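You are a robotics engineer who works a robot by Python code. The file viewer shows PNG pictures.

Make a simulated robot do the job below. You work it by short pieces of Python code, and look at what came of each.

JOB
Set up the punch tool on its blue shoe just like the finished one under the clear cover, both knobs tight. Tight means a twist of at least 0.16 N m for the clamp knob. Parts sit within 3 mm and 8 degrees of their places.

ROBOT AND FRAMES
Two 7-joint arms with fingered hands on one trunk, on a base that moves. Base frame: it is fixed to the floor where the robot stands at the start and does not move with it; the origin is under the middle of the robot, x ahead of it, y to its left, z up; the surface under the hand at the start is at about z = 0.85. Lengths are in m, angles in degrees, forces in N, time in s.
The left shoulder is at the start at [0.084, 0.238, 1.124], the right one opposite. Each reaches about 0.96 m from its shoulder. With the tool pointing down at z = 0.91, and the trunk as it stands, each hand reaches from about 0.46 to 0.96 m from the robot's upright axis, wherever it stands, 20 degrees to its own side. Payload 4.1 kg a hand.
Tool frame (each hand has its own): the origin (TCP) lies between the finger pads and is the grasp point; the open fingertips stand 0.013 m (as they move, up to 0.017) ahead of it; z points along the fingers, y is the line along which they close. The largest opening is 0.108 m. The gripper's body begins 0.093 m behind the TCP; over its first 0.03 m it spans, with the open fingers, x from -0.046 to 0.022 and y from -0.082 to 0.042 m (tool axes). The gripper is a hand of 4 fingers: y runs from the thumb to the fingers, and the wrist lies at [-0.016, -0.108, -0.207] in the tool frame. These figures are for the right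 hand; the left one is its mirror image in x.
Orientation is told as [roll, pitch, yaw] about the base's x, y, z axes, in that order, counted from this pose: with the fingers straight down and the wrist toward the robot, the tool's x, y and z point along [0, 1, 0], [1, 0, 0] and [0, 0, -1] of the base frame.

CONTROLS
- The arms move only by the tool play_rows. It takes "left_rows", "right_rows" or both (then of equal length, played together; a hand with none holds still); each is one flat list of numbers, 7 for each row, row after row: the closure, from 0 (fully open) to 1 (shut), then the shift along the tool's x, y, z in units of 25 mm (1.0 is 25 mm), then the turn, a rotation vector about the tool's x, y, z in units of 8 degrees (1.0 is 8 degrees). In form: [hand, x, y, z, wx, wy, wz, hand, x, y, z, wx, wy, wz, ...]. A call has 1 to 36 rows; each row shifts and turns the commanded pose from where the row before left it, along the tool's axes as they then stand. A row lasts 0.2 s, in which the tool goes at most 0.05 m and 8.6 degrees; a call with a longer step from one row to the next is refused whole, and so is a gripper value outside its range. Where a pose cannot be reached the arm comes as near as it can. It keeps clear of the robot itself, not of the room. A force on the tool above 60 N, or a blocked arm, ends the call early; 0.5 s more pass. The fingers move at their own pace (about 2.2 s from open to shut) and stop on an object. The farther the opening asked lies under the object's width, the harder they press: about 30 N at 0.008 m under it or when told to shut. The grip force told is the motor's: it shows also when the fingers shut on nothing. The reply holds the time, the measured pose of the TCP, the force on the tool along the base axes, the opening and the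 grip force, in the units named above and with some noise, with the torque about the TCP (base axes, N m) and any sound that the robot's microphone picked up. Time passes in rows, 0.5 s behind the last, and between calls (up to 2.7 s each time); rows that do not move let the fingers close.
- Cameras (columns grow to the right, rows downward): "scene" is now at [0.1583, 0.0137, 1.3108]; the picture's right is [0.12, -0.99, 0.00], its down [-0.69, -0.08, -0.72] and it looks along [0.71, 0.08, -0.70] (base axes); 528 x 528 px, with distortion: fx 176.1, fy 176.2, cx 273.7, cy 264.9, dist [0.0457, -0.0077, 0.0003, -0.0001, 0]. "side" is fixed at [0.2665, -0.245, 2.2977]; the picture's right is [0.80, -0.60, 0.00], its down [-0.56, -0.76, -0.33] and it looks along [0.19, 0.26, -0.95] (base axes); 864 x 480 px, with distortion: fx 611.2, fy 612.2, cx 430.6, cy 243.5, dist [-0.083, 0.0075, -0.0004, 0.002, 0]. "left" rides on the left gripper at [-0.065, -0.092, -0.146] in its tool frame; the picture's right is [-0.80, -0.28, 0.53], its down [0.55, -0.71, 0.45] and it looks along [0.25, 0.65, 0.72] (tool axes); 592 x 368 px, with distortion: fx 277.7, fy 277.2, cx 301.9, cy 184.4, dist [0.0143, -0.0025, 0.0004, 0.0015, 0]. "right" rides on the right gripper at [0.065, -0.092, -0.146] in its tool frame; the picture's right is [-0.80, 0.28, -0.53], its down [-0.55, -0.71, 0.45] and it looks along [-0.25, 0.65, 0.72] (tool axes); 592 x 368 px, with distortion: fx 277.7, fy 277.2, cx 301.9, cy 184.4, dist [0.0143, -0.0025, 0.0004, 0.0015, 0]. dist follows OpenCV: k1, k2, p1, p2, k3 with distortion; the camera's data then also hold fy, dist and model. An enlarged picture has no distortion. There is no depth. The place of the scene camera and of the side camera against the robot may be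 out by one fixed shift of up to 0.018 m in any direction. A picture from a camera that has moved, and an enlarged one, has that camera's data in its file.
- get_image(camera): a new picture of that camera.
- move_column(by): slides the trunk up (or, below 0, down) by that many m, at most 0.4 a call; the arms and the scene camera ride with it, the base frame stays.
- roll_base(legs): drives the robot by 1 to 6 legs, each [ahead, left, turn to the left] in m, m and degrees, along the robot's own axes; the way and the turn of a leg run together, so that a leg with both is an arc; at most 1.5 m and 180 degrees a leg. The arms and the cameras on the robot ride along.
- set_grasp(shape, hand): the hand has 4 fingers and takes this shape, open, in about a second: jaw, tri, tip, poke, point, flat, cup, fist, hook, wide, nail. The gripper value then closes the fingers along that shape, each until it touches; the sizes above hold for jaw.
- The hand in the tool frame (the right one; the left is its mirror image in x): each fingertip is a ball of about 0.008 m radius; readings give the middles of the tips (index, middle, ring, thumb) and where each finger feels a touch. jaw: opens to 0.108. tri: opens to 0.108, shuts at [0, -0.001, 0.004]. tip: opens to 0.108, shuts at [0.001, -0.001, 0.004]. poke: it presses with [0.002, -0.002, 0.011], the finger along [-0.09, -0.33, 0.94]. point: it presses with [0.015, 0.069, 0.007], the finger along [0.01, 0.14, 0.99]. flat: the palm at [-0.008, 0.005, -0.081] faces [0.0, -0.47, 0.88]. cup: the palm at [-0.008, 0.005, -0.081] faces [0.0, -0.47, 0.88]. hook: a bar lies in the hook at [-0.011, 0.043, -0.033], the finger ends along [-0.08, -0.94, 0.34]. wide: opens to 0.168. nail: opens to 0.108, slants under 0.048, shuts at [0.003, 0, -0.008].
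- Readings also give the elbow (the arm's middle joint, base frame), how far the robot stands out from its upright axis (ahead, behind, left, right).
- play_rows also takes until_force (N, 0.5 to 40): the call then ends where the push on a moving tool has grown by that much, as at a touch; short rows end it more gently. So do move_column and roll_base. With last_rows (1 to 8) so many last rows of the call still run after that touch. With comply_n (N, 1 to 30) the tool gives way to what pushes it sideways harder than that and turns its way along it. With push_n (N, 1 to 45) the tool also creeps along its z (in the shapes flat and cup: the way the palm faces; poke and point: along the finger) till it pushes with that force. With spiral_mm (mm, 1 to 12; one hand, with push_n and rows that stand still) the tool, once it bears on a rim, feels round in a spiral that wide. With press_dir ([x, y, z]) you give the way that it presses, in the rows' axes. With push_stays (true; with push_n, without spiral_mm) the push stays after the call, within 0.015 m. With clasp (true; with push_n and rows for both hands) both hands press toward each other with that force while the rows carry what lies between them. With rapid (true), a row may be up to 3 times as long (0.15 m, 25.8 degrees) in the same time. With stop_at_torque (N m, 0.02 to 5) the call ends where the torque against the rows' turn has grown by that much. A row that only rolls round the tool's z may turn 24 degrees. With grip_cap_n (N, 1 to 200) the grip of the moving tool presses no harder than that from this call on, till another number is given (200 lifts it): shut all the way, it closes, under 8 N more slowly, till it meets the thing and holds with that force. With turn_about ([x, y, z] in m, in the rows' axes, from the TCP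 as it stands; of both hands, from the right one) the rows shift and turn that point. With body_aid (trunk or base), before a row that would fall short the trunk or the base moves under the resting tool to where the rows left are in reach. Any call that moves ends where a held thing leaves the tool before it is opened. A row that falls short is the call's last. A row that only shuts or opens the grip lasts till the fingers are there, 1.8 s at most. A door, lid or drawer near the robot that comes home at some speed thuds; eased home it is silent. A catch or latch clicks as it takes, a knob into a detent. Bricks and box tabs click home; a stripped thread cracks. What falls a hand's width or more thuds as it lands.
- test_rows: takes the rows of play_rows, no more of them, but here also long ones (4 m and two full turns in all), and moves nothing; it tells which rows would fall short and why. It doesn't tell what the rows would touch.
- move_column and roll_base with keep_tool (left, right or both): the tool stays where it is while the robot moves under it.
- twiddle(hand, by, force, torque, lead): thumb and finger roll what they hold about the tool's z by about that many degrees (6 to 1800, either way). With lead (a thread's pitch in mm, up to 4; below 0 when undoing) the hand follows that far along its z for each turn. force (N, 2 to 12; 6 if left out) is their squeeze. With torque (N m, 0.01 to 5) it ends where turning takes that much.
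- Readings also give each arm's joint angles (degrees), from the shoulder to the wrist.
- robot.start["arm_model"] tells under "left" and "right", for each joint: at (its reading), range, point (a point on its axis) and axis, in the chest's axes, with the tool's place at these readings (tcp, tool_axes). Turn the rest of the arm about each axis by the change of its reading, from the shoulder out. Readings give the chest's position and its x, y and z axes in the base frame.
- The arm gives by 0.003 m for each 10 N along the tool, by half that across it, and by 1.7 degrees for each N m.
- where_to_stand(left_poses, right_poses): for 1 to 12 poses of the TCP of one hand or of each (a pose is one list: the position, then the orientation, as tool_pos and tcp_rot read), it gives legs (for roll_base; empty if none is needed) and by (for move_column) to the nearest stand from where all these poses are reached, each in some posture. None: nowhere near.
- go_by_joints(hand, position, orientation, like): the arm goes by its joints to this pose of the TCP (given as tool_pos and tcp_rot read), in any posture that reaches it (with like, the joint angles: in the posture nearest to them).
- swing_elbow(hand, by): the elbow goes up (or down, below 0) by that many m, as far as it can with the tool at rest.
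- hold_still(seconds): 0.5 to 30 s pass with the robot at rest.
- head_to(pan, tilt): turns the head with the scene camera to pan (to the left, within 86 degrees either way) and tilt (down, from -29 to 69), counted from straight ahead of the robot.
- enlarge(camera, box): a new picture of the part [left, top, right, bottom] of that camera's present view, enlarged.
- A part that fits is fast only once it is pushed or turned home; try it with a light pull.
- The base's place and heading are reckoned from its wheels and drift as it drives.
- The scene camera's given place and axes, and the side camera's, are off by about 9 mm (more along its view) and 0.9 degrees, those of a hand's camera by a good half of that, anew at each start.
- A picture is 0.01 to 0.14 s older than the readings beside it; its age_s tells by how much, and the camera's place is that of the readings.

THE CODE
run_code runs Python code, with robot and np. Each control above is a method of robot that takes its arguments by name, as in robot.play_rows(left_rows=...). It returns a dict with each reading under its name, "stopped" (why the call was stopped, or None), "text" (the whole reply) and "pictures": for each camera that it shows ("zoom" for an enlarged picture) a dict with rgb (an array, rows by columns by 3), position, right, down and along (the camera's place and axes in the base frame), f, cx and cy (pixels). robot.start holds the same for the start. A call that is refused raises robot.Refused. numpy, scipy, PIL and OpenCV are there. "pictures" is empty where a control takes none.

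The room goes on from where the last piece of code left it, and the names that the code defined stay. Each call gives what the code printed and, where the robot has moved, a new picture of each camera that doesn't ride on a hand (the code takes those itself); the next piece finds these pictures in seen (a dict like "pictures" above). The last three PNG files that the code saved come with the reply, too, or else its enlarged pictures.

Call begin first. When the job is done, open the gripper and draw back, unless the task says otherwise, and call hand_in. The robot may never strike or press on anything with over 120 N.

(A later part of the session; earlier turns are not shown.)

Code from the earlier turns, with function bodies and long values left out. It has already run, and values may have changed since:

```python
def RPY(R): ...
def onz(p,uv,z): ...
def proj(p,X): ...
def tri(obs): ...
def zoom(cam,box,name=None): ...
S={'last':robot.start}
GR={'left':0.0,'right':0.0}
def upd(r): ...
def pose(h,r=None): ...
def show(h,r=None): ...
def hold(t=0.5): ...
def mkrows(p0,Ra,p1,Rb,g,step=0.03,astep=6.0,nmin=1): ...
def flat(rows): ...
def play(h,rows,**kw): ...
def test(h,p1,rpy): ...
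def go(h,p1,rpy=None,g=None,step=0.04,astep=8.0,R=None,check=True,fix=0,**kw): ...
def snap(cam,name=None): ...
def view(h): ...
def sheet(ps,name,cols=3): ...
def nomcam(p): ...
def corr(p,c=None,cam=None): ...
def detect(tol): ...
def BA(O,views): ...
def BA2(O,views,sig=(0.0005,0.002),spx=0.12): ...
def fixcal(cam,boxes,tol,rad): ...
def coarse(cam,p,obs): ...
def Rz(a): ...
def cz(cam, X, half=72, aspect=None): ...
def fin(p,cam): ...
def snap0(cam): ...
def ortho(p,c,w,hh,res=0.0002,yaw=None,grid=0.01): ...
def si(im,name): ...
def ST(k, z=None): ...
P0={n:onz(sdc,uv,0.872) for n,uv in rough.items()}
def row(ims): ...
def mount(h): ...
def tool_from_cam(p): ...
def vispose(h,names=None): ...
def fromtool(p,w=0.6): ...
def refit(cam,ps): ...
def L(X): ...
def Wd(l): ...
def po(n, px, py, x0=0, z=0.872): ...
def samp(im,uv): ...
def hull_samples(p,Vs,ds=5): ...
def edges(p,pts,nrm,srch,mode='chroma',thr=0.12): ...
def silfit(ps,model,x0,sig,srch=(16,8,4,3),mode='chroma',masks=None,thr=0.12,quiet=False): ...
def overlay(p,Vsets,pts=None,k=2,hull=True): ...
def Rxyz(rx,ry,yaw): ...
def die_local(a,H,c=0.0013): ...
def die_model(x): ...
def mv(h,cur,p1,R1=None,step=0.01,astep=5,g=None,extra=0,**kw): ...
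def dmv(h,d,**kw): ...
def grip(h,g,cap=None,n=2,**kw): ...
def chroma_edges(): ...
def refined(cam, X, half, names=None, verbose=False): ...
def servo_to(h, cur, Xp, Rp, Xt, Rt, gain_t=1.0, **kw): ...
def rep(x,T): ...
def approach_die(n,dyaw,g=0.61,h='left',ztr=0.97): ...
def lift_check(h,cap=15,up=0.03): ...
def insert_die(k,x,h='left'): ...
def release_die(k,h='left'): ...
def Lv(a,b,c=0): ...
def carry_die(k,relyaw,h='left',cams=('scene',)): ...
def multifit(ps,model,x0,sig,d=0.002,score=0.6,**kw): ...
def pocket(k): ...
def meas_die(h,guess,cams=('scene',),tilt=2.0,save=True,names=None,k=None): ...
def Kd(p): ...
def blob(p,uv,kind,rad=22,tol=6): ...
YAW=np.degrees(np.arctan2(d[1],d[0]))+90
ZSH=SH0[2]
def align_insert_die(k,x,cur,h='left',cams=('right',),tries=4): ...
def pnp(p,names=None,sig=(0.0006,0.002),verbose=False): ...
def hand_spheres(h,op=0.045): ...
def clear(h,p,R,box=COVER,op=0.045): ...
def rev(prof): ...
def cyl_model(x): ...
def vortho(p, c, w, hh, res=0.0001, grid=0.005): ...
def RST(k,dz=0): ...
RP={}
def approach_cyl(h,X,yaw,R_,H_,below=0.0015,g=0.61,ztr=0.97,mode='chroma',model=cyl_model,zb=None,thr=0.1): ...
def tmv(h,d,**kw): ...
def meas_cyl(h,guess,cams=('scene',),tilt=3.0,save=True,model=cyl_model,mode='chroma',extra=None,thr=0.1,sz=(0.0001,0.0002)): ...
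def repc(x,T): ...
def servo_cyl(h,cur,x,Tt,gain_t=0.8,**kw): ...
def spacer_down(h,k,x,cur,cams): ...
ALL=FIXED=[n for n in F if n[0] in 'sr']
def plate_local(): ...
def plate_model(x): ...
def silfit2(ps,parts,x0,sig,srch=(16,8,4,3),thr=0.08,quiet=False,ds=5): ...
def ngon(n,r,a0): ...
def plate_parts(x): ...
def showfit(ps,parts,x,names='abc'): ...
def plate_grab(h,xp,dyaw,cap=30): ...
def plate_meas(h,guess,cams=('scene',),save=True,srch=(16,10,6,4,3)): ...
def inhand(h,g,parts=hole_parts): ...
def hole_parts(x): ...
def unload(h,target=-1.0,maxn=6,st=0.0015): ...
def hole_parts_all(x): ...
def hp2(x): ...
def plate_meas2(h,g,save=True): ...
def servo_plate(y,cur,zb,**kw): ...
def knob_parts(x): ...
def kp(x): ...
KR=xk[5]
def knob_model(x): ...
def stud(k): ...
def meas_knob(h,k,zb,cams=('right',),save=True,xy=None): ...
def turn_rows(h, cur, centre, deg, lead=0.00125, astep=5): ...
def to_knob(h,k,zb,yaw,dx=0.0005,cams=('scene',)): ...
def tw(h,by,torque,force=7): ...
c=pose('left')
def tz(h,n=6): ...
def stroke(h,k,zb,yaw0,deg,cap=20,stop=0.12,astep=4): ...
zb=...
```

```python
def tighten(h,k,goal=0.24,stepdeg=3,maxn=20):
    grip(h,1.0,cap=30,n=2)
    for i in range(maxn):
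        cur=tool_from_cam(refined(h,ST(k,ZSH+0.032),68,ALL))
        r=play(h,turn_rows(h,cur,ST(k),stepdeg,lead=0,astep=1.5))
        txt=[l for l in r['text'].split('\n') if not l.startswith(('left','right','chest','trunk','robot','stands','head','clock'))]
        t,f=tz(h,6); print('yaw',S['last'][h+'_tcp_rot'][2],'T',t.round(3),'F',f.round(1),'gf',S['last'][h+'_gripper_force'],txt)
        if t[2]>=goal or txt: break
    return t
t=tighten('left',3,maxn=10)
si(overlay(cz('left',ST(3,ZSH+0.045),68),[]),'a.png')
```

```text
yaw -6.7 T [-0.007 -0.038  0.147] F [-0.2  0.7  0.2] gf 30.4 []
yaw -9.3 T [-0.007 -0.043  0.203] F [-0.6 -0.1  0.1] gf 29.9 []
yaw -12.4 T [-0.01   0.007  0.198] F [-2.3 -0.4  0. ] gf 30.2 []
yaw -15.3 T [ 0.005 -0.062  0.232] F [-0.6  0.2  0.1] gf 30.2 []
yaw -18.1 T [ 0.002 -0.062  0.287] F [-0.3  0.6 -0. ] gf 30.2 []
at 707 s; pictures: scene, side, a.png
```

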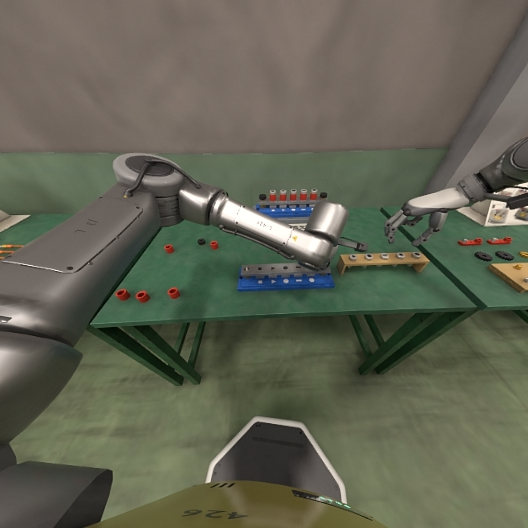

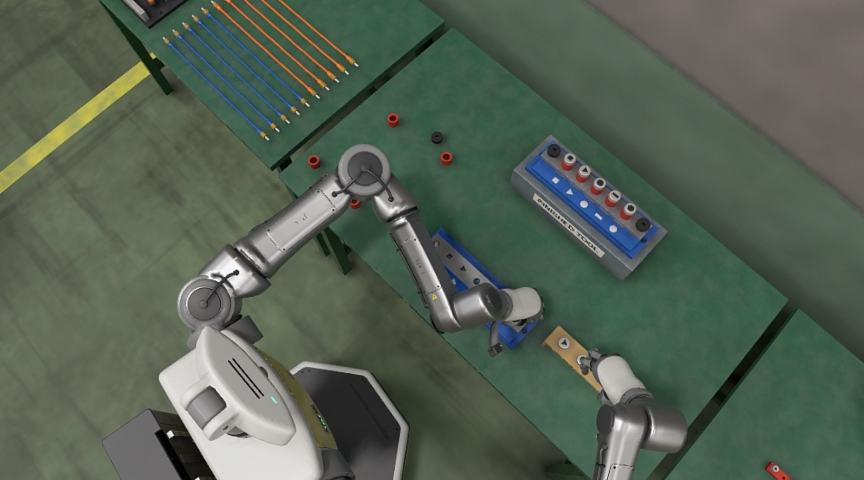

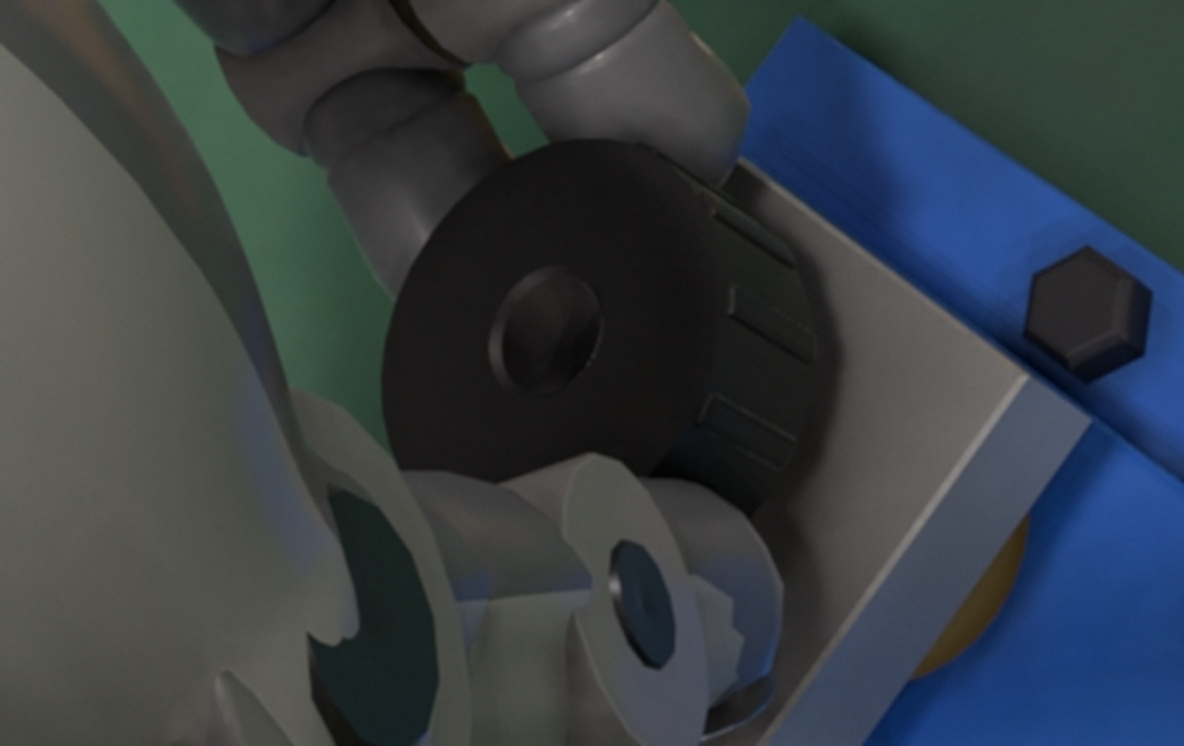

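```python
print(S['last'].get('left_touch'))
grip('left',0.58,n=3); print(tz('left',4)); dmv('left',[0,0,0.06],step=0.012); hold()
x,cur=meas_knob('left',3,ZSH+0.032,cams=('right','scene'),save=False)
go('left',[0.62,0.10,0.99],[0,0,-10]); go('left',[0.70,0.35,0.98],[0,0,0])
X=P0['k1']+[0.002,0.002,0]
x=approach_cyl('left',X,0,KR,0.020,below=0.0025,g=0.58,model=knob_model,thr=0.08); print(S['last']['left_elbow'])
```

```text
[[-0.0067, 0.012, 0.0034], [0.0075, 0.0131, 0.0042], None, [0.0011, -0.0157, 0.0024]]
(array([-0.0075, -0.0025,  0.0025]), array([-0.0075, -0.0275, -0.005 ]))
fit n 217 inl 158 med 0.42
size [14.9106 20.    ] [109, 72, 36]
err mm [ 0.01 -0.33 32.19] tilt [-0.86 -0.08]
['s_hx']
fit n 105 inl 98 med 0.23
[0.7545 0.3917 0.8493 0.     0.     0.0149 0.02  ]
fit n 107 inl 94 med 0.21
[0.7553 0.3916 0.8494 0.     0.     0.0149 0.02  ]
fit n 105 inl 88 med 0.27
top in tool [ 0.7 -0.3 -1. ]
left pos [0.7556, 0.3906, 0.8688] rot [-0.6, -0.1, -0.1] F [0.3, 0.0, -0.2] T [0.05, -0.03, 0.0] w 0.0463 gf 0.0 stopped: None
[0.3308, 0.5325, 1.1585]
at 724 s; pictures: scene, side, a.png
```

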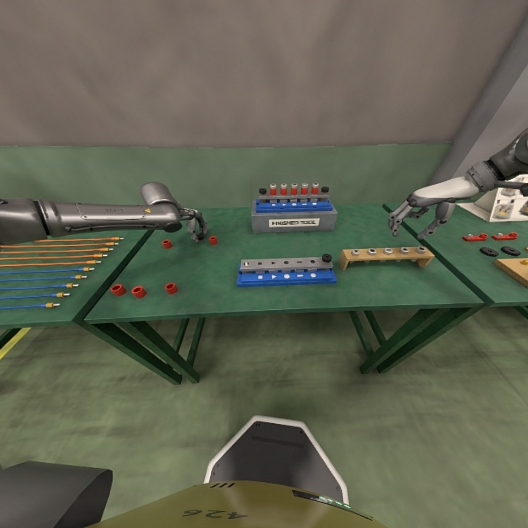

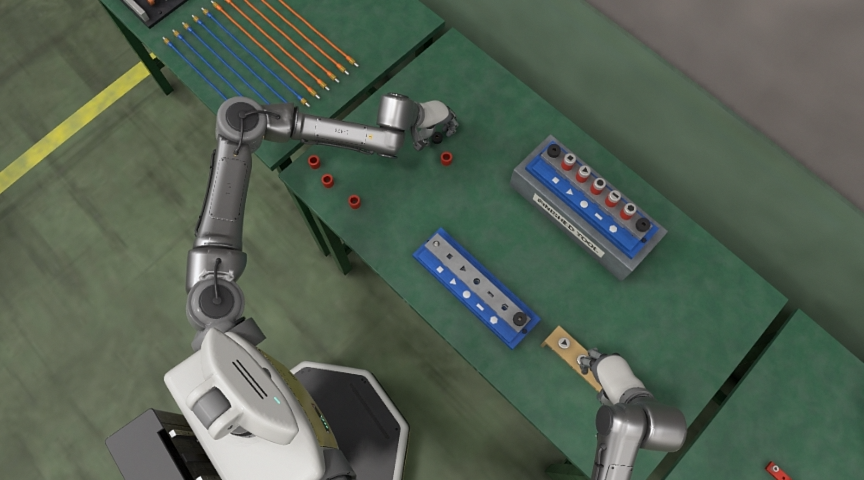

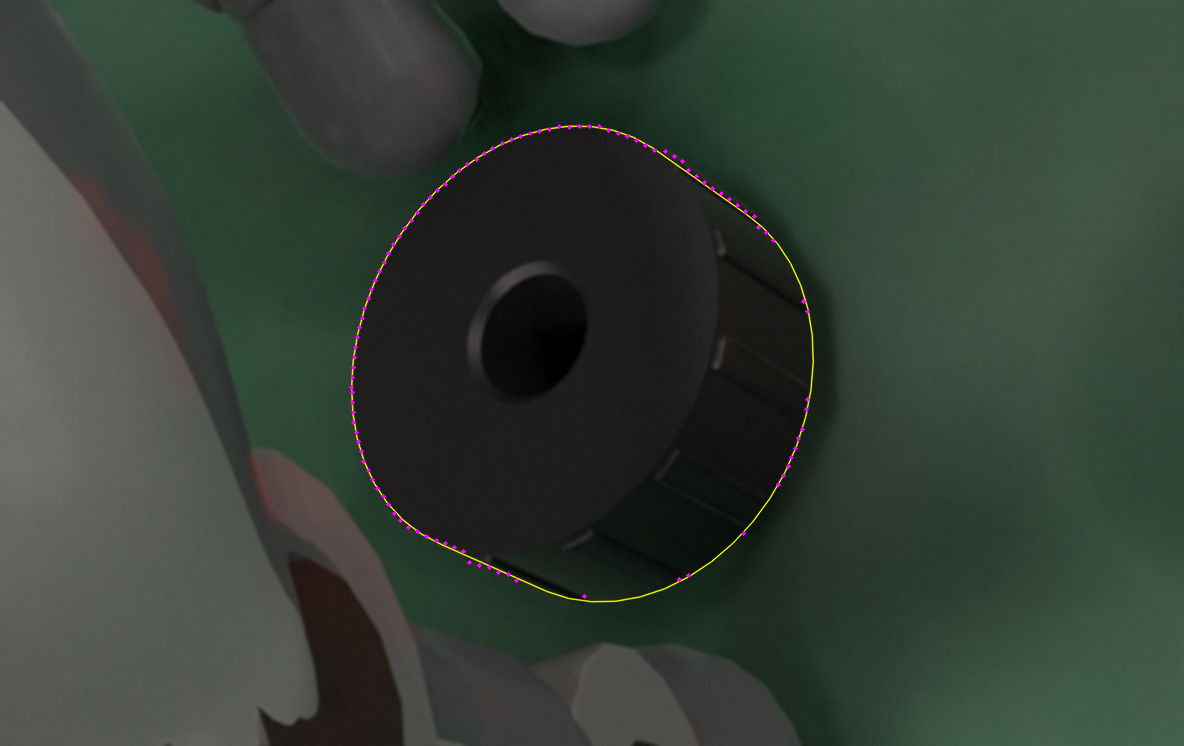

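```python
tmv('left',[0.0005,0,0.001]); lift_check('left',cap=12)
go('right',[0.61,-0.17,1.02],[0,0,70])
go('left',[0.73,0.37,0.99],[0,0,0])
T=ST(-3); go('left',[T[0],T[1],0.99],[0,0,YAW+10]); go('left',[T[0],T[1],ZSH+0.048+0.018],[0,0,YAW+10],step=0.012); hold()
x,cur=meas_knob('left',-3,pose('left')[0][2]-0.018,xy=pose('left')[0][:2],save=False)
for it in range(4):
    if it and np.linalg.norm((x[:3]-T)[:2])<0.0006: break
    Tt=ST(-3,ZSH+0.0425)
    if it: Tt[:2]+=0.3*(x[:2]-Tt[:2])
    servo_cyl('left',cur,x,Tt,step=0.003,gain_t=0.7 if it==0 else 0,extra=1)
    x,cur=meas_knob('left',-3,ZSH+0.0425)
```

```text
[[-0.0086, 0.0159, 0.0038], [0.0066, 0.0146, 0.0025], None, [0.0002, -0.0127, 0.003]]
left pos [0.7571, 0.3917, 0.8662] rot [-0.6, -0.1, -0.1] F [0.2, 0.6, -0.2] T [0.0, -0.01, 0.0] w 0.0257 gf 12.0 stopped: None
mean F [0.09, -0.17, -0.22] w 0.0257
fit n 183 inl 143 med 0.3
size [14.8594 20.    ] [111, 72]
err mm [ 3.71 -3.93 49.61] tilt [0.15 0.76]
['s_sq', 's_tr', 's_ci']
fit n 175 inl 143 med 0.26
size [14.8905 20.    ] [107, 68]
err mm [ 0.06  0.6  42.49] tilt [0.21 0.29]
['s_sq', 's_tr', 's_ci']
at 738 s; pictures: scene, side, a.png, b.png
```

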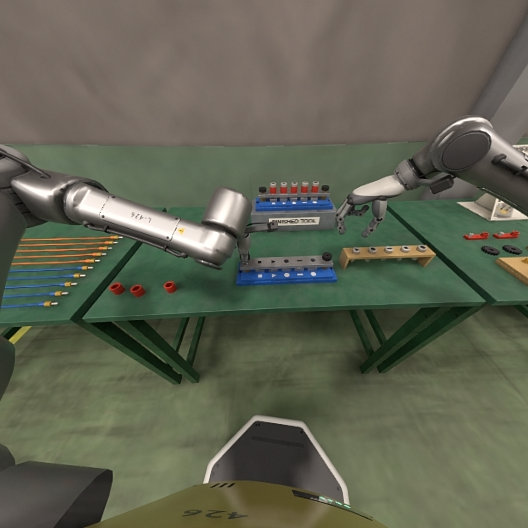

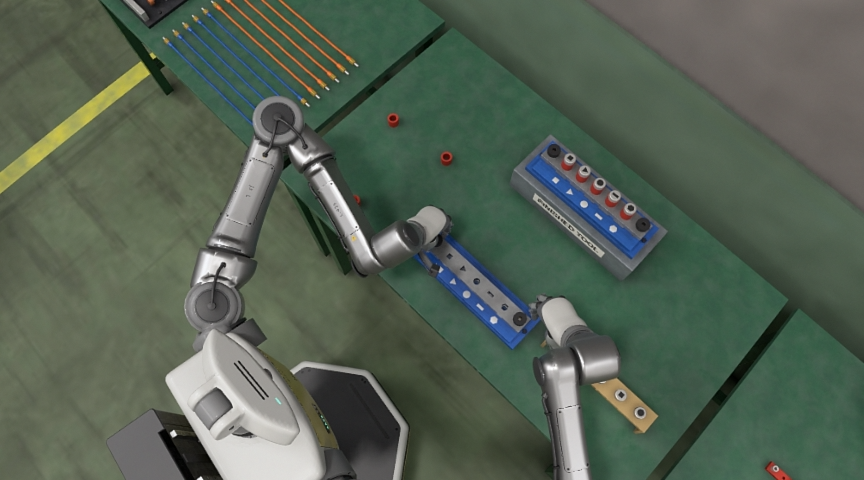

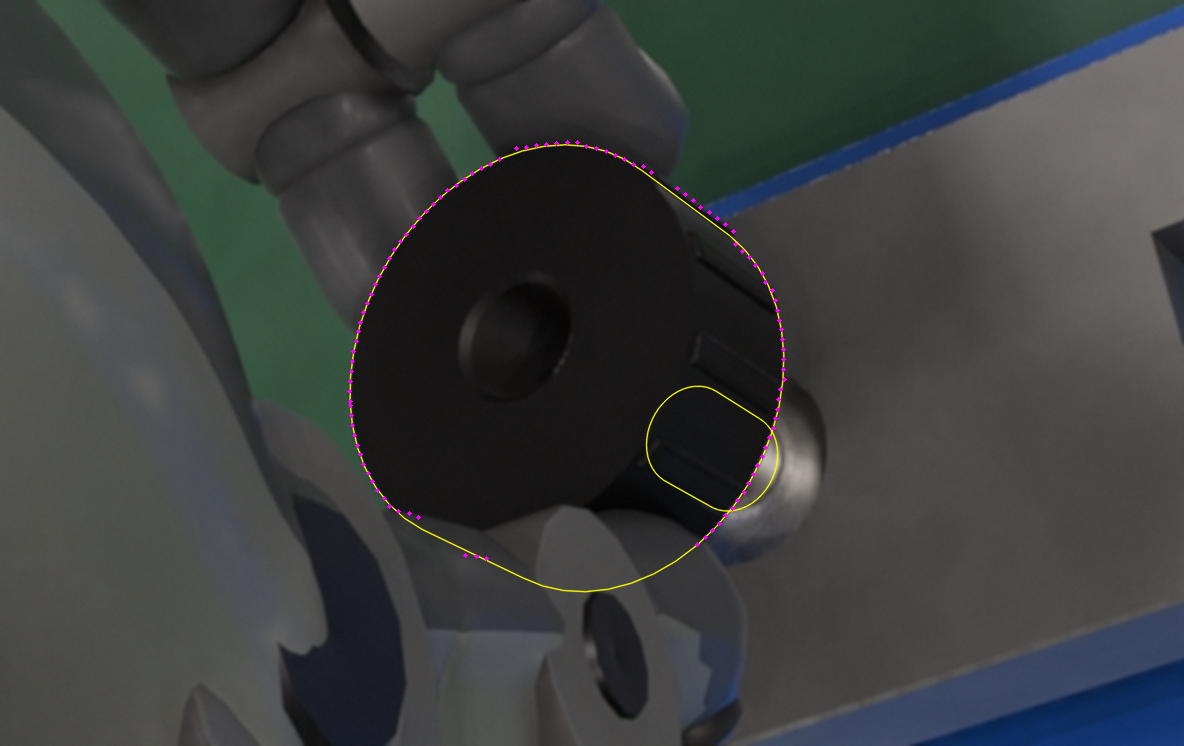

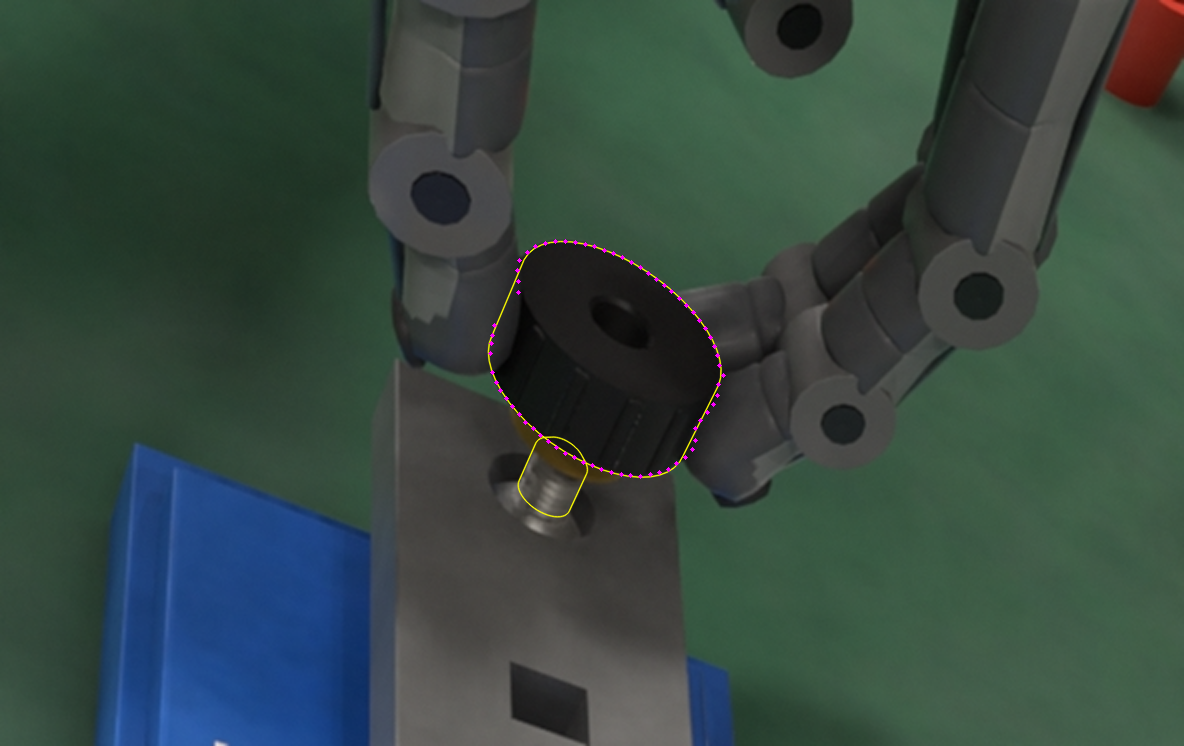

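```python
z0=cur[0][2]; zb0=x[2]
r=dmv('left',Lv(0,-0.0003,-0.009),step=0.0007,until_force=3); show('left')
x,cur=meas_knob('left',-3,zb0+pose('left')[0][2]-z0,save=False)
if x[2]-ZSH<0.0383:
    rows=turn_rows('left',cur,ST(-3),120)
    t=robot.test_rows(left_rows=flat(rows))['text']; assert t.startswith('every'),t
    r=play('left',rows,push_n=3,stop_at_torque=0.15); show('left')
    x,cur=meas_knob('left',-3,x[2]-0.0004,cams=('scene',))
    for i in range(4):
        dmv('left',[0,0,0.0009],step=0.001); r=hold(0.6); print(r['left_mean force'],r['left_tool_pos'])
        if r['left_mean force'][2]<-1.5: break
```

```text
left pos [0.5644, 0.1458, 0.9293] rot [-0.2, -0.5, 18.9] F [-0.1, 2.1, 1.0] T [-0.02, -0.01, 0.0] w 0.0244 gf 11.9 stopped: stopped in row 12 (left hand): the force on the tool changed by as much as was asked; the commanded pose now lies on the row's line, as far along as the tool got
fit n 171 inl 139 med 0.29
size [14.9133 20.    ] [109, 62]
err mm [ 0.24  0.07 36.9 ] tilt [0.13 0.31]
['s_sq', 's_tr', 's_ci']
left pos [0.5681, 0.1445, 0.9282] rot [0.2, -0.4, -101.4] F [0.7, 1.1, 3.4] T [0.0, 0.01, 0.06] w 0.0245 gf 11.9 stopped: None
fit n 134 inl 101 med 0.31
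size [14.8677 20.    ] [100, 34]
err mm [ 0.15  0.08 36.67] tilt [ 0.26 -0.7 ]
['s_sq']
[0.14, 0.62, 0.43] [0.5683, 0.1445, 0.9284]
[2.55, 0.85, 0.1] [0.568, 0.1444, 0.9285]
[-0.22, 0.8, -4.16] [0.5691, 0.1444, 0.9289]
at 750 s; pictures: scene, side, a.png, b.png
```

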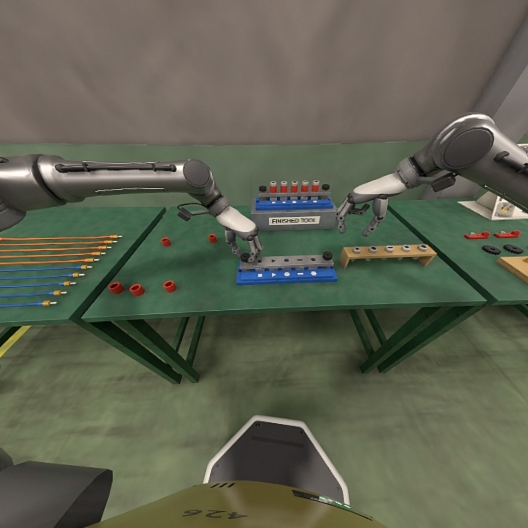

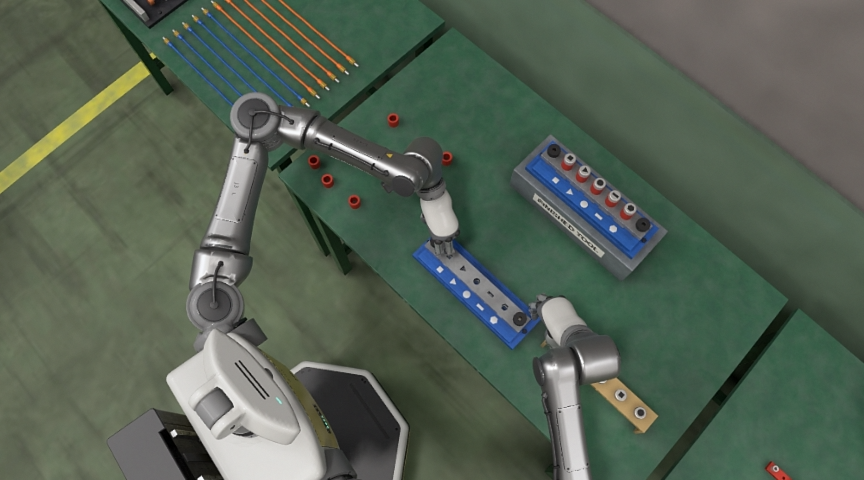

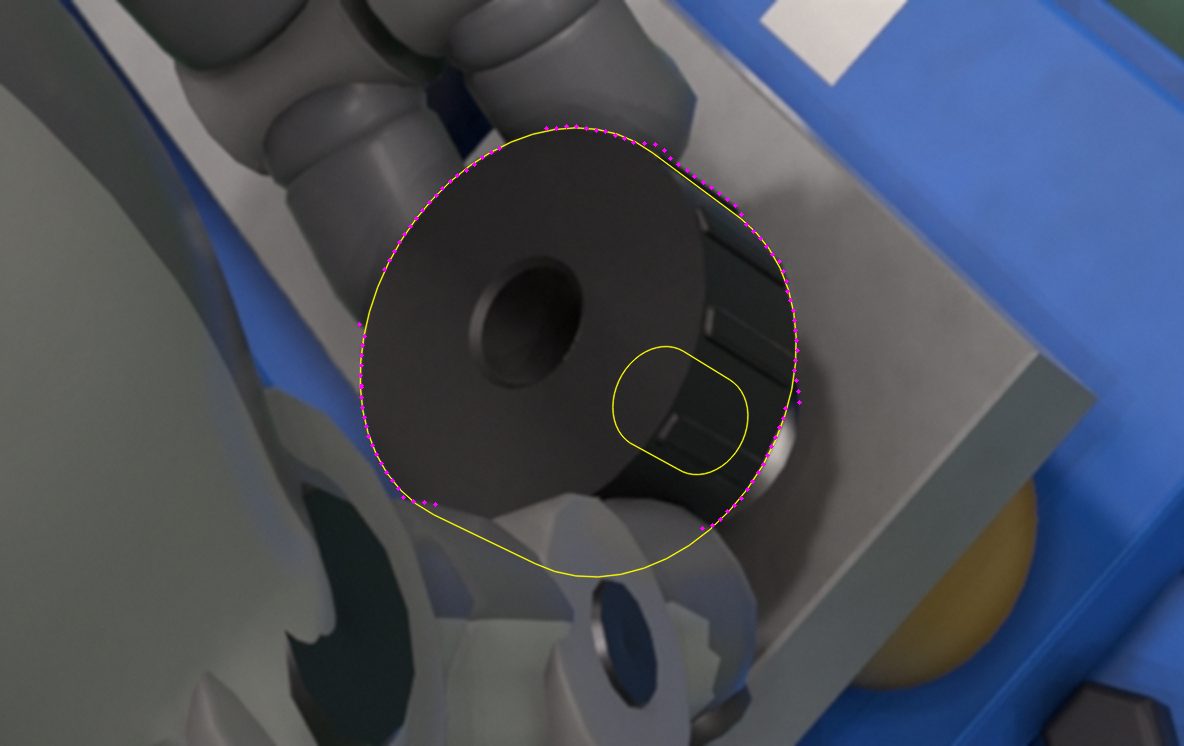

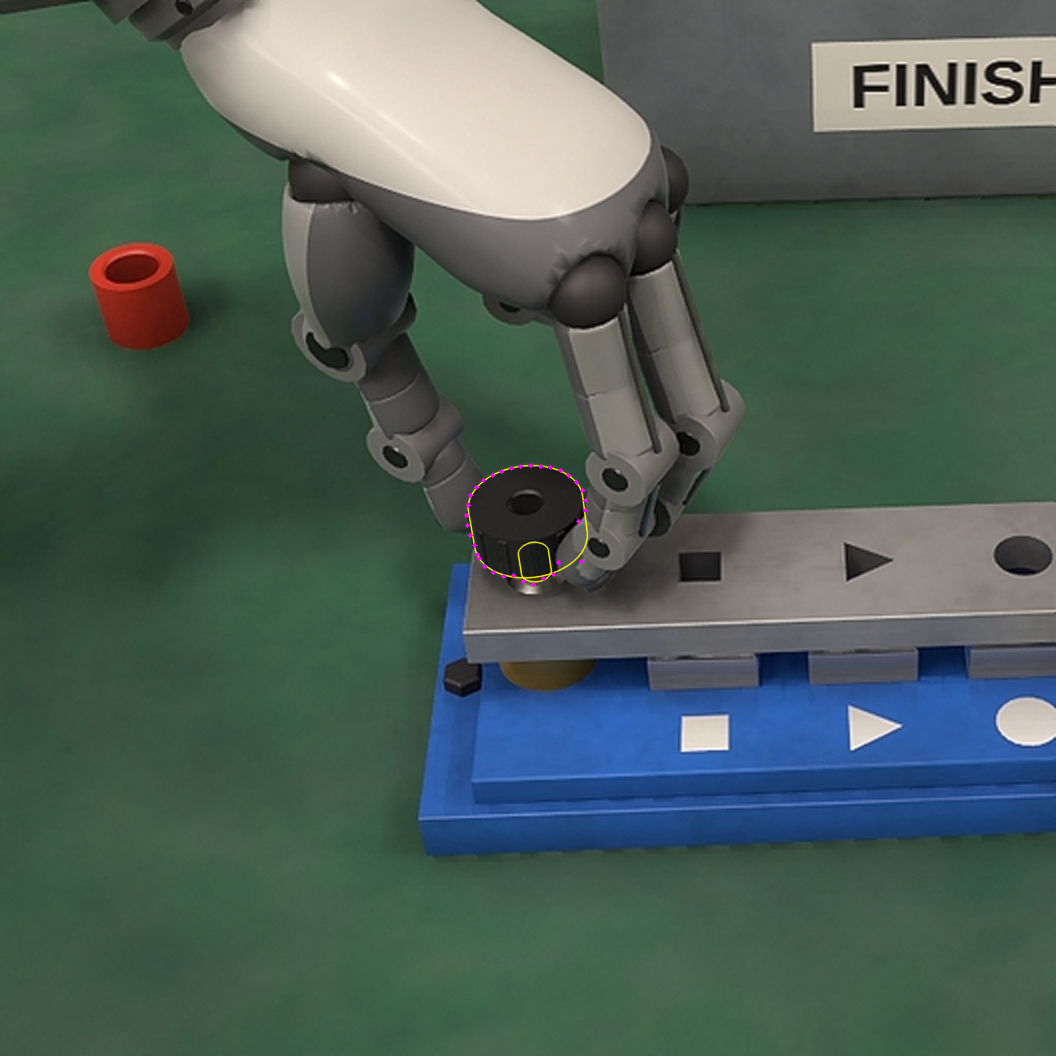

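```python
dmv('left',[0,0,-0.001],step=0.001); grip('left',0.58,n=3)
zb=ZSH+0.0366
for i in range(6):
    r,d=stroke('left',-3,zb,35,140,cap=14,astep=5); zb-=d/360*0.00125
    if r['stopped']: break
    grip('left',0.58,n=3)
print(zb-ZSH,S['last']['left_elbow'])
x,cur=meas_knob('left',-3,zb,cams=('scene',))
```

```text
knob top in tool [-0.4 -0.3 -2.7] ['s_sq', 's_tr']
left pos [0.5675, 0.1426, 0.9277] rot [0.2, 0.0, -105.3] F [4.6, -0.2, 0.2] T [-0.03, -0.01, 0.02] w 0.0224 gf 14.0 stopped: None
[]
knob top in tool [ 0.8  0.2 -0.6] ['s_sq', 's_tr']
left pos [0.5641, 0.1434, 0.9293] rot [0.2, 0.3, -104.7] F [3.1, -2.6, -1.0] T [-0.03, 0.02, 0.02] w 0.0243 gf 13.6 stopped: None
[]
knob top in tool [-0.4  0.1 -2. ] ['s_sq', 's_tr']
left pos [0.5684, 0.1418, 0.9292] rot [-0.2, 0.1, -105.0] F [0.0, 0.8, 0.1] T [-0.03, -0.03, 0.02] w 0.0213 gf 14.2 stopped: None
[]
knob top in tool [ 0.1  0.  -2.1] ['s_sq', 's_tr']
left pos [0.567, 0.1449, 0.9274] rot [-0.3, 0.1, -105.2] F [0.9, -3.3, 0.2] T [-0.05, -0.01, 0.04] w 0.0234 gf 13.8 stopped: None
[]
knob top in tool [ 0.4 -0.4 -2.3] ['s_sq', 's_tr']
left pos [0.5675, 0.1435, 0.9271] rot [0.0, -0.4, -105.1] F [-0.1, -3.2, 0.2] T [-0.05, 0.0, 0.08] w 0.0207 gf 14.3 stopped: None
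[]
knob top in tool [ 0.2  0.3 -1.9] ['s_sq', 's_tr']
left pos [0.5664, 0.1438, 0.9273] rot [0.5, -0.3, -105.0] F [-1.7, -3.1, -0.1] T [-0.03, 0.03, 0.01] w 0.021 gf 13.7 stopped: None
[]
0.033682291666666586 [0.3694, 0.4798, 1.2325]
fit n 151 inl 120 med 0.37
size [14.9637 20.    ] [115, 36]
err mm [ 0.11 -0.1  33.65] tilt [-0.09  0.06]
['s_sq']
at 855 s; pictures: scene, side, a.png, b.png
```

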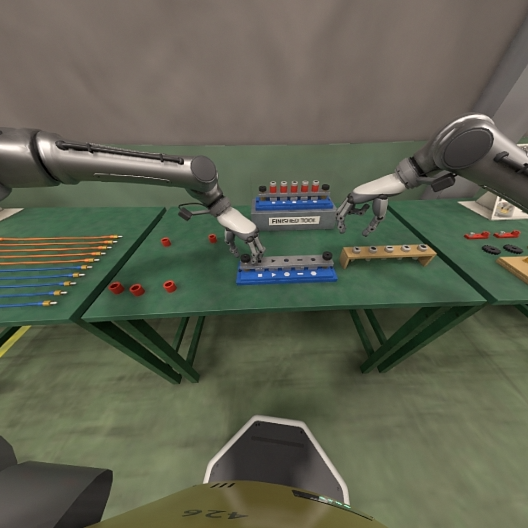

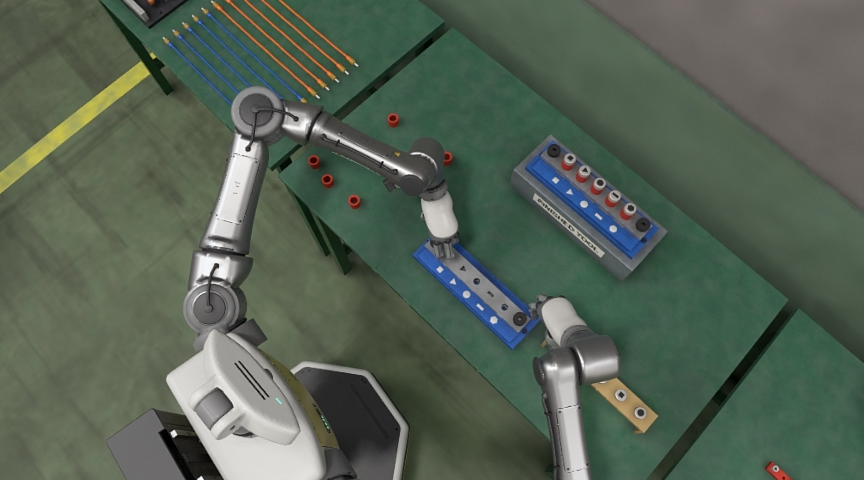

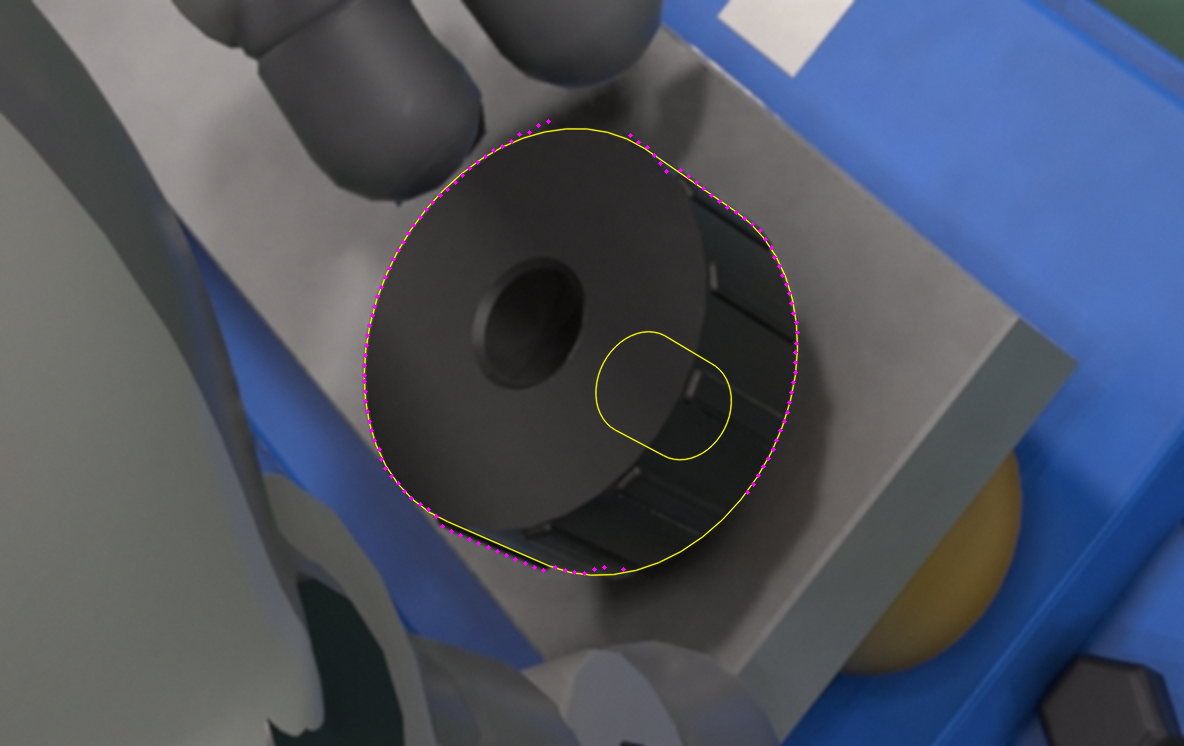

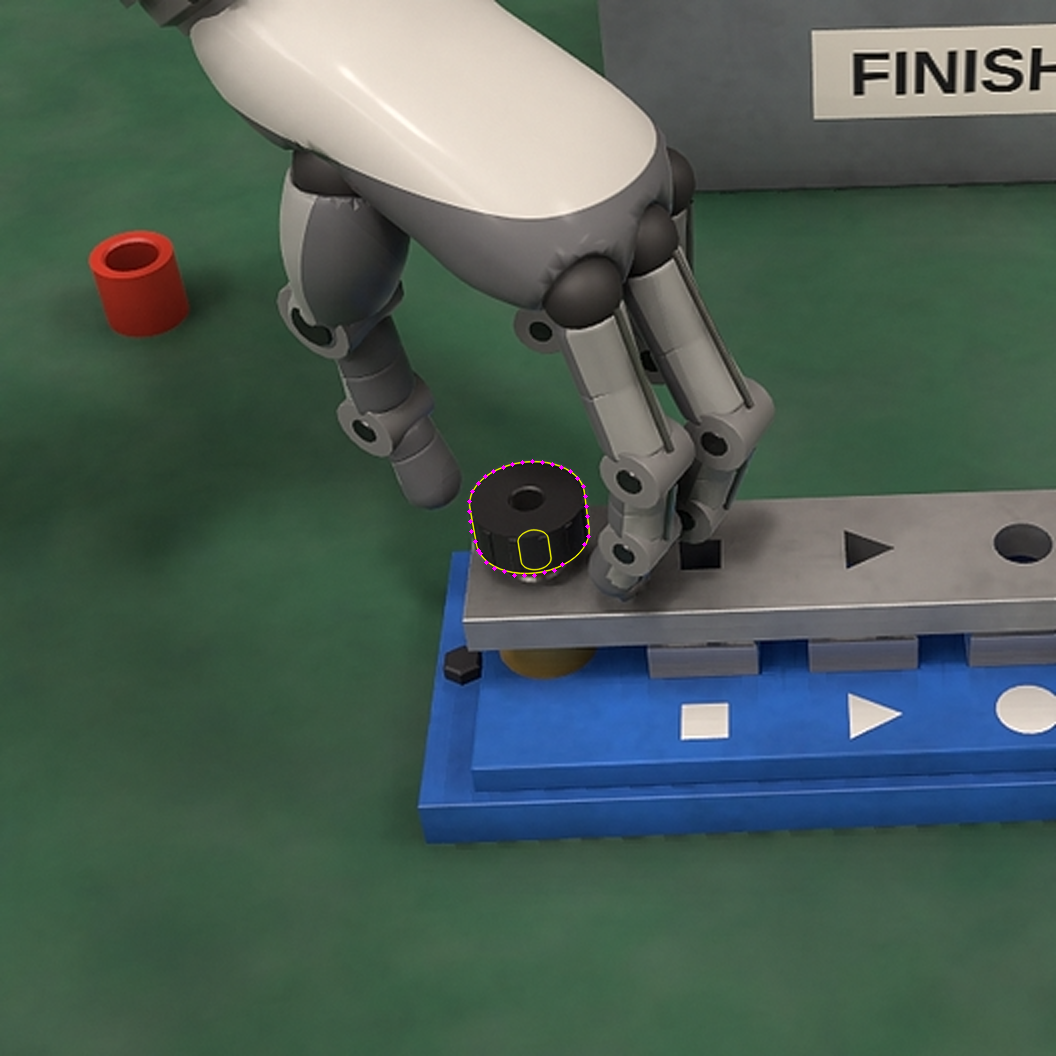

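```python
for i in range(6):
    r,d=stroke('left',-3,zb,30,120,cap=20,astep=4); zb-=d/360*0.00125
    if r['stopped']: break
    grip('left',0.58,n=3)
print(zb-ZSH,tz('left'))
if r['stopped']:
    t=tighten('left',-3,maxn=10); print(S['last'].get('left_touch'))
si(overlay(cz('left',ST(-3,ZSH+0.045),68),[]),'a.png')
```

```text
knob top in tool [-0.1  0.5 -1.9] ['s_sq', 's_tr']
left pos [0.5659, 0.1449, 0.9259] rot [-0.1, -0.1, -89.6] F [4.0, -1.3, 0.2] T [0.02, 0.0, 0.05] w 0.022 gf 19.8 stopped: None
[]
knob top in tool [ 0.2 -1.1 -2.6] ['s_sq']
left pos [0.5664, 0.1424, 0.9248] rot [-0.4, -0.3, -90.1] F [0.9, 1.2, -0.2] T [-0.03, 0.0, 0.0] w 0.02 gf 14.2 stopped: None
[]
knob top in tool [-0.2 -0.9 -1.7] ['s_sq', 's_tr']
left pos [0.5677, 0.1431, 0.9256] rot [-0.4, -0.2, -90.1] F [3.6, -2.6, 2.2] T [-0.01, -0.02, 0.02] w 0.0204 gf 20.4 stopped: None
[]
knob top in tool [ 0.4 -0.2 -2.4] ['s_sq', 's_tr']
left pos [0.5674, 0.1448, 0.9242] rot [0.1, 0.1, -89.9] F [-2.4, 1.4, -0.2] T [-0.02, -0.01, 0.13] w 0.0213 gf 20.1 stopped: None
[]
knob top in tool [ 0.4  0.5 -2.4] ['s_sq', 's_tr']
left pos [0.5674, 0.1452, 0.9243] rot [0.2, -0.2, 22.3] F [0.7, -1.3, -0.6] T [-0.04, -0.02, 0.07] w 0.0222 gf 19.4 stopped: stopped in row 4 (left hand): the torque grew by the amount asked; the commanded pose is now the measured one
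['stopped in row 4 (left hand): the torque grew by the amount asked; the commanded pose is now the measured one']
0.031989930555555435 (array([ 0.0117, -0.0417,  0.04  ]), array([ 0.555 , -0.7917, -0.0267]))
yaw 19.4 T [ 0.002 -0.013  0.217] F [-0.2 -0.9 -0. ] gf 30.2 []
yaw 16.6 T [ 0.007 -0.017  0.24 ] F [-0.2 -1.4  0.1] gf 30.1 []
[[-0.0078, 0.0135, 0.0042], [0.0066, 0.0132, 0.0042], None, [0.0005, -0.0153, 0.0039]]
at 947 s; pictures: scene, side, a.png
```

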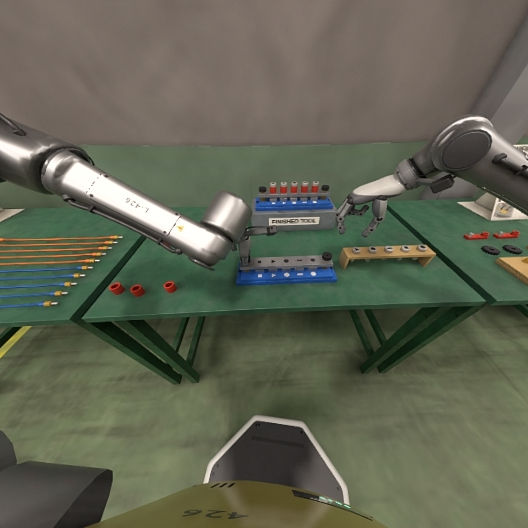

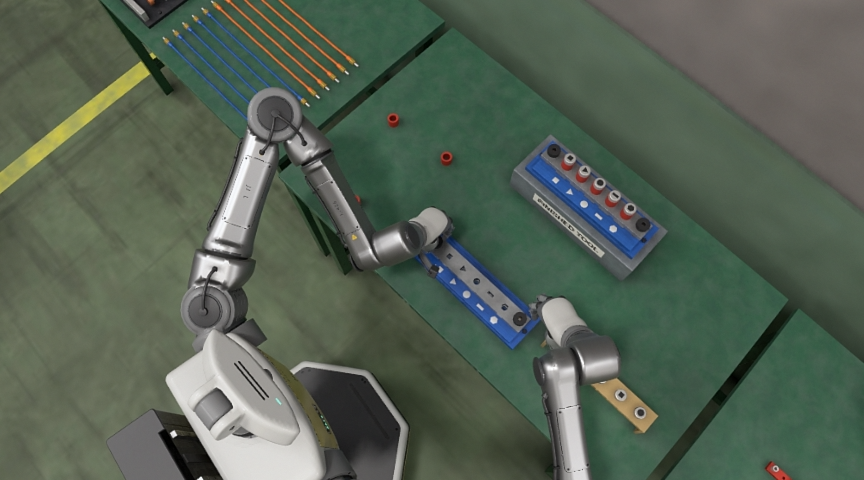

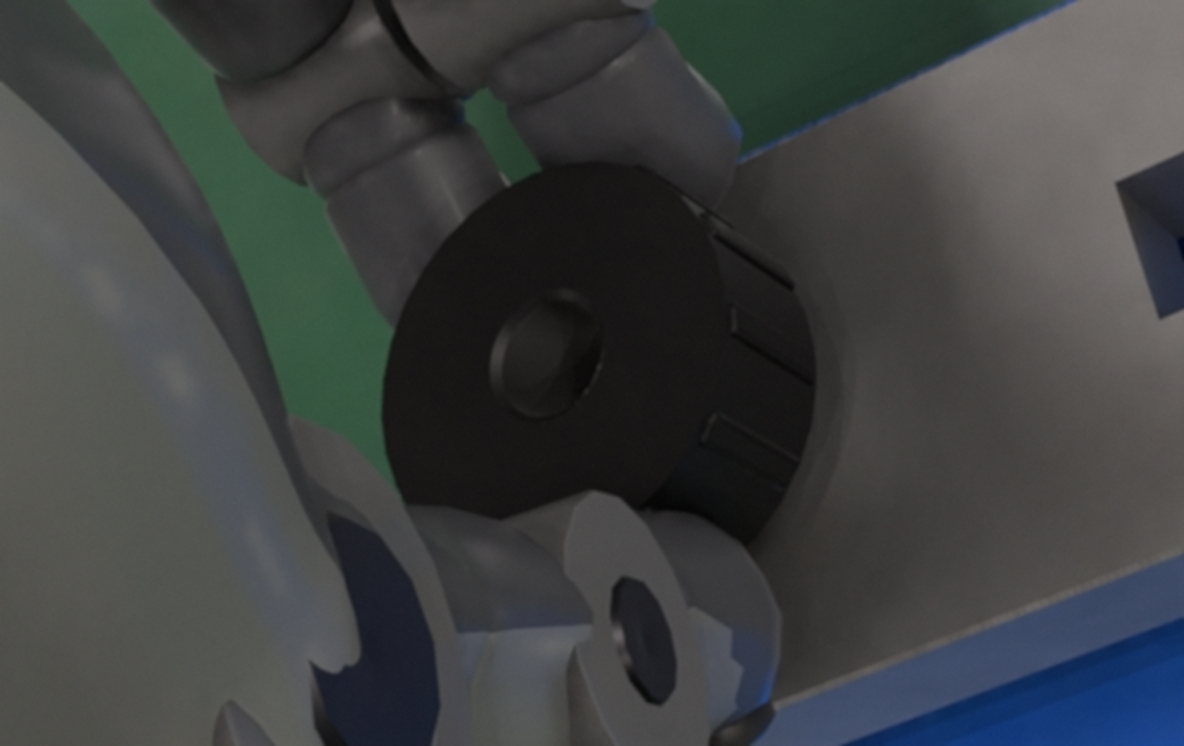

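```python
t=tighten('left',-3,goal=0.25,stepdeg=2,maxn=2)
grip('left',0.58,n=3); dmv('left',[0,0,0.06],step=0.012); hold()
x,cur=meas_knob('left',-3,ZSH+0.032,cams=('right',),save=False)
YPL,cur=plate_meas2('left',[*ST(0,ZSH+0.02),YAW,0,0],save=False)
print(S['last']['left_elbow'],S['last']['left_joint angles'])
go('left',[0.66,0.28,0.99],[0,0,10])
if S['last']['left_elbow'][2]>1.17:
    r=upd(robot.swing_elbow(hand='left',by=1.15-S['last']['left_elbow'][2])); print(r['left_elbow'],r['left_joint angles'])
x=approach_cyl('left',RP['r5'][:3]+[0.002,0.002,0],10,0.0139,0.025,below=0.003,g=0.6)
```

```text
yaw 14.7 T [ 0.032 -0.017  0.245] F [-0.6  1.3 -0.1] gf 30.2 []
yaw 12.5 T [ 0.013 -0.032  0.212] F [-0.3  0.5  0.1] gf 30.0 []
fit n 168 inl 132 med 0.23
size [14.9153 20.    ] [107, 61]
err mm [ 0.09  0.09 31.94] tilt [0.32 0.75]
['s_sq', 's_tr', 's_ci']
fit n [136, 123] inl 243 med 0.18
hole -3 [-0.19 -0.01 19.58]
hole 0 [-0.1  -0.01 19.8 ]
hole 3 [-0.02 -0.   20.03]
yaw 0.03 tilt [-0.1   1.31] ['s_sq', 's_tr', 's_ci'] ['s_sq', 's_tr', 's_ci', 's_sl', 's_hx']
[0.3607, 0.4507, 1.3065] [110.0, 63.7, -105.1, 138.0, 61.4, -74.8, 115.0]
[0.3245, 0.5347, 1.1588] [72.3, 72.1, -63.3, 120.8, 58.7, -80.4, 77.5]
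fit n 140 inl 130 med 0.1
[0.7378 0.3281 0.8491 0.     0.     0.0139 0.0248]
fit n 143 inl 138 med 0.1
[0.7384 0.3279 0.8494 0.     0.     0.0139 0.0249]
fit n 157 inl 156 med 0.09
top in tool [-0.5  0.4 -2.6]
left pos [0.7378, 0.3276, 0.8719] rot [-0.1, -0.4, 9.5] F [0.3, 0.3, -0.2] T [0.02, -0.05, 0.02] w 0.0436 gf 0.1 stopped: None
at 969 s; pictures: scene, side, a.png
```

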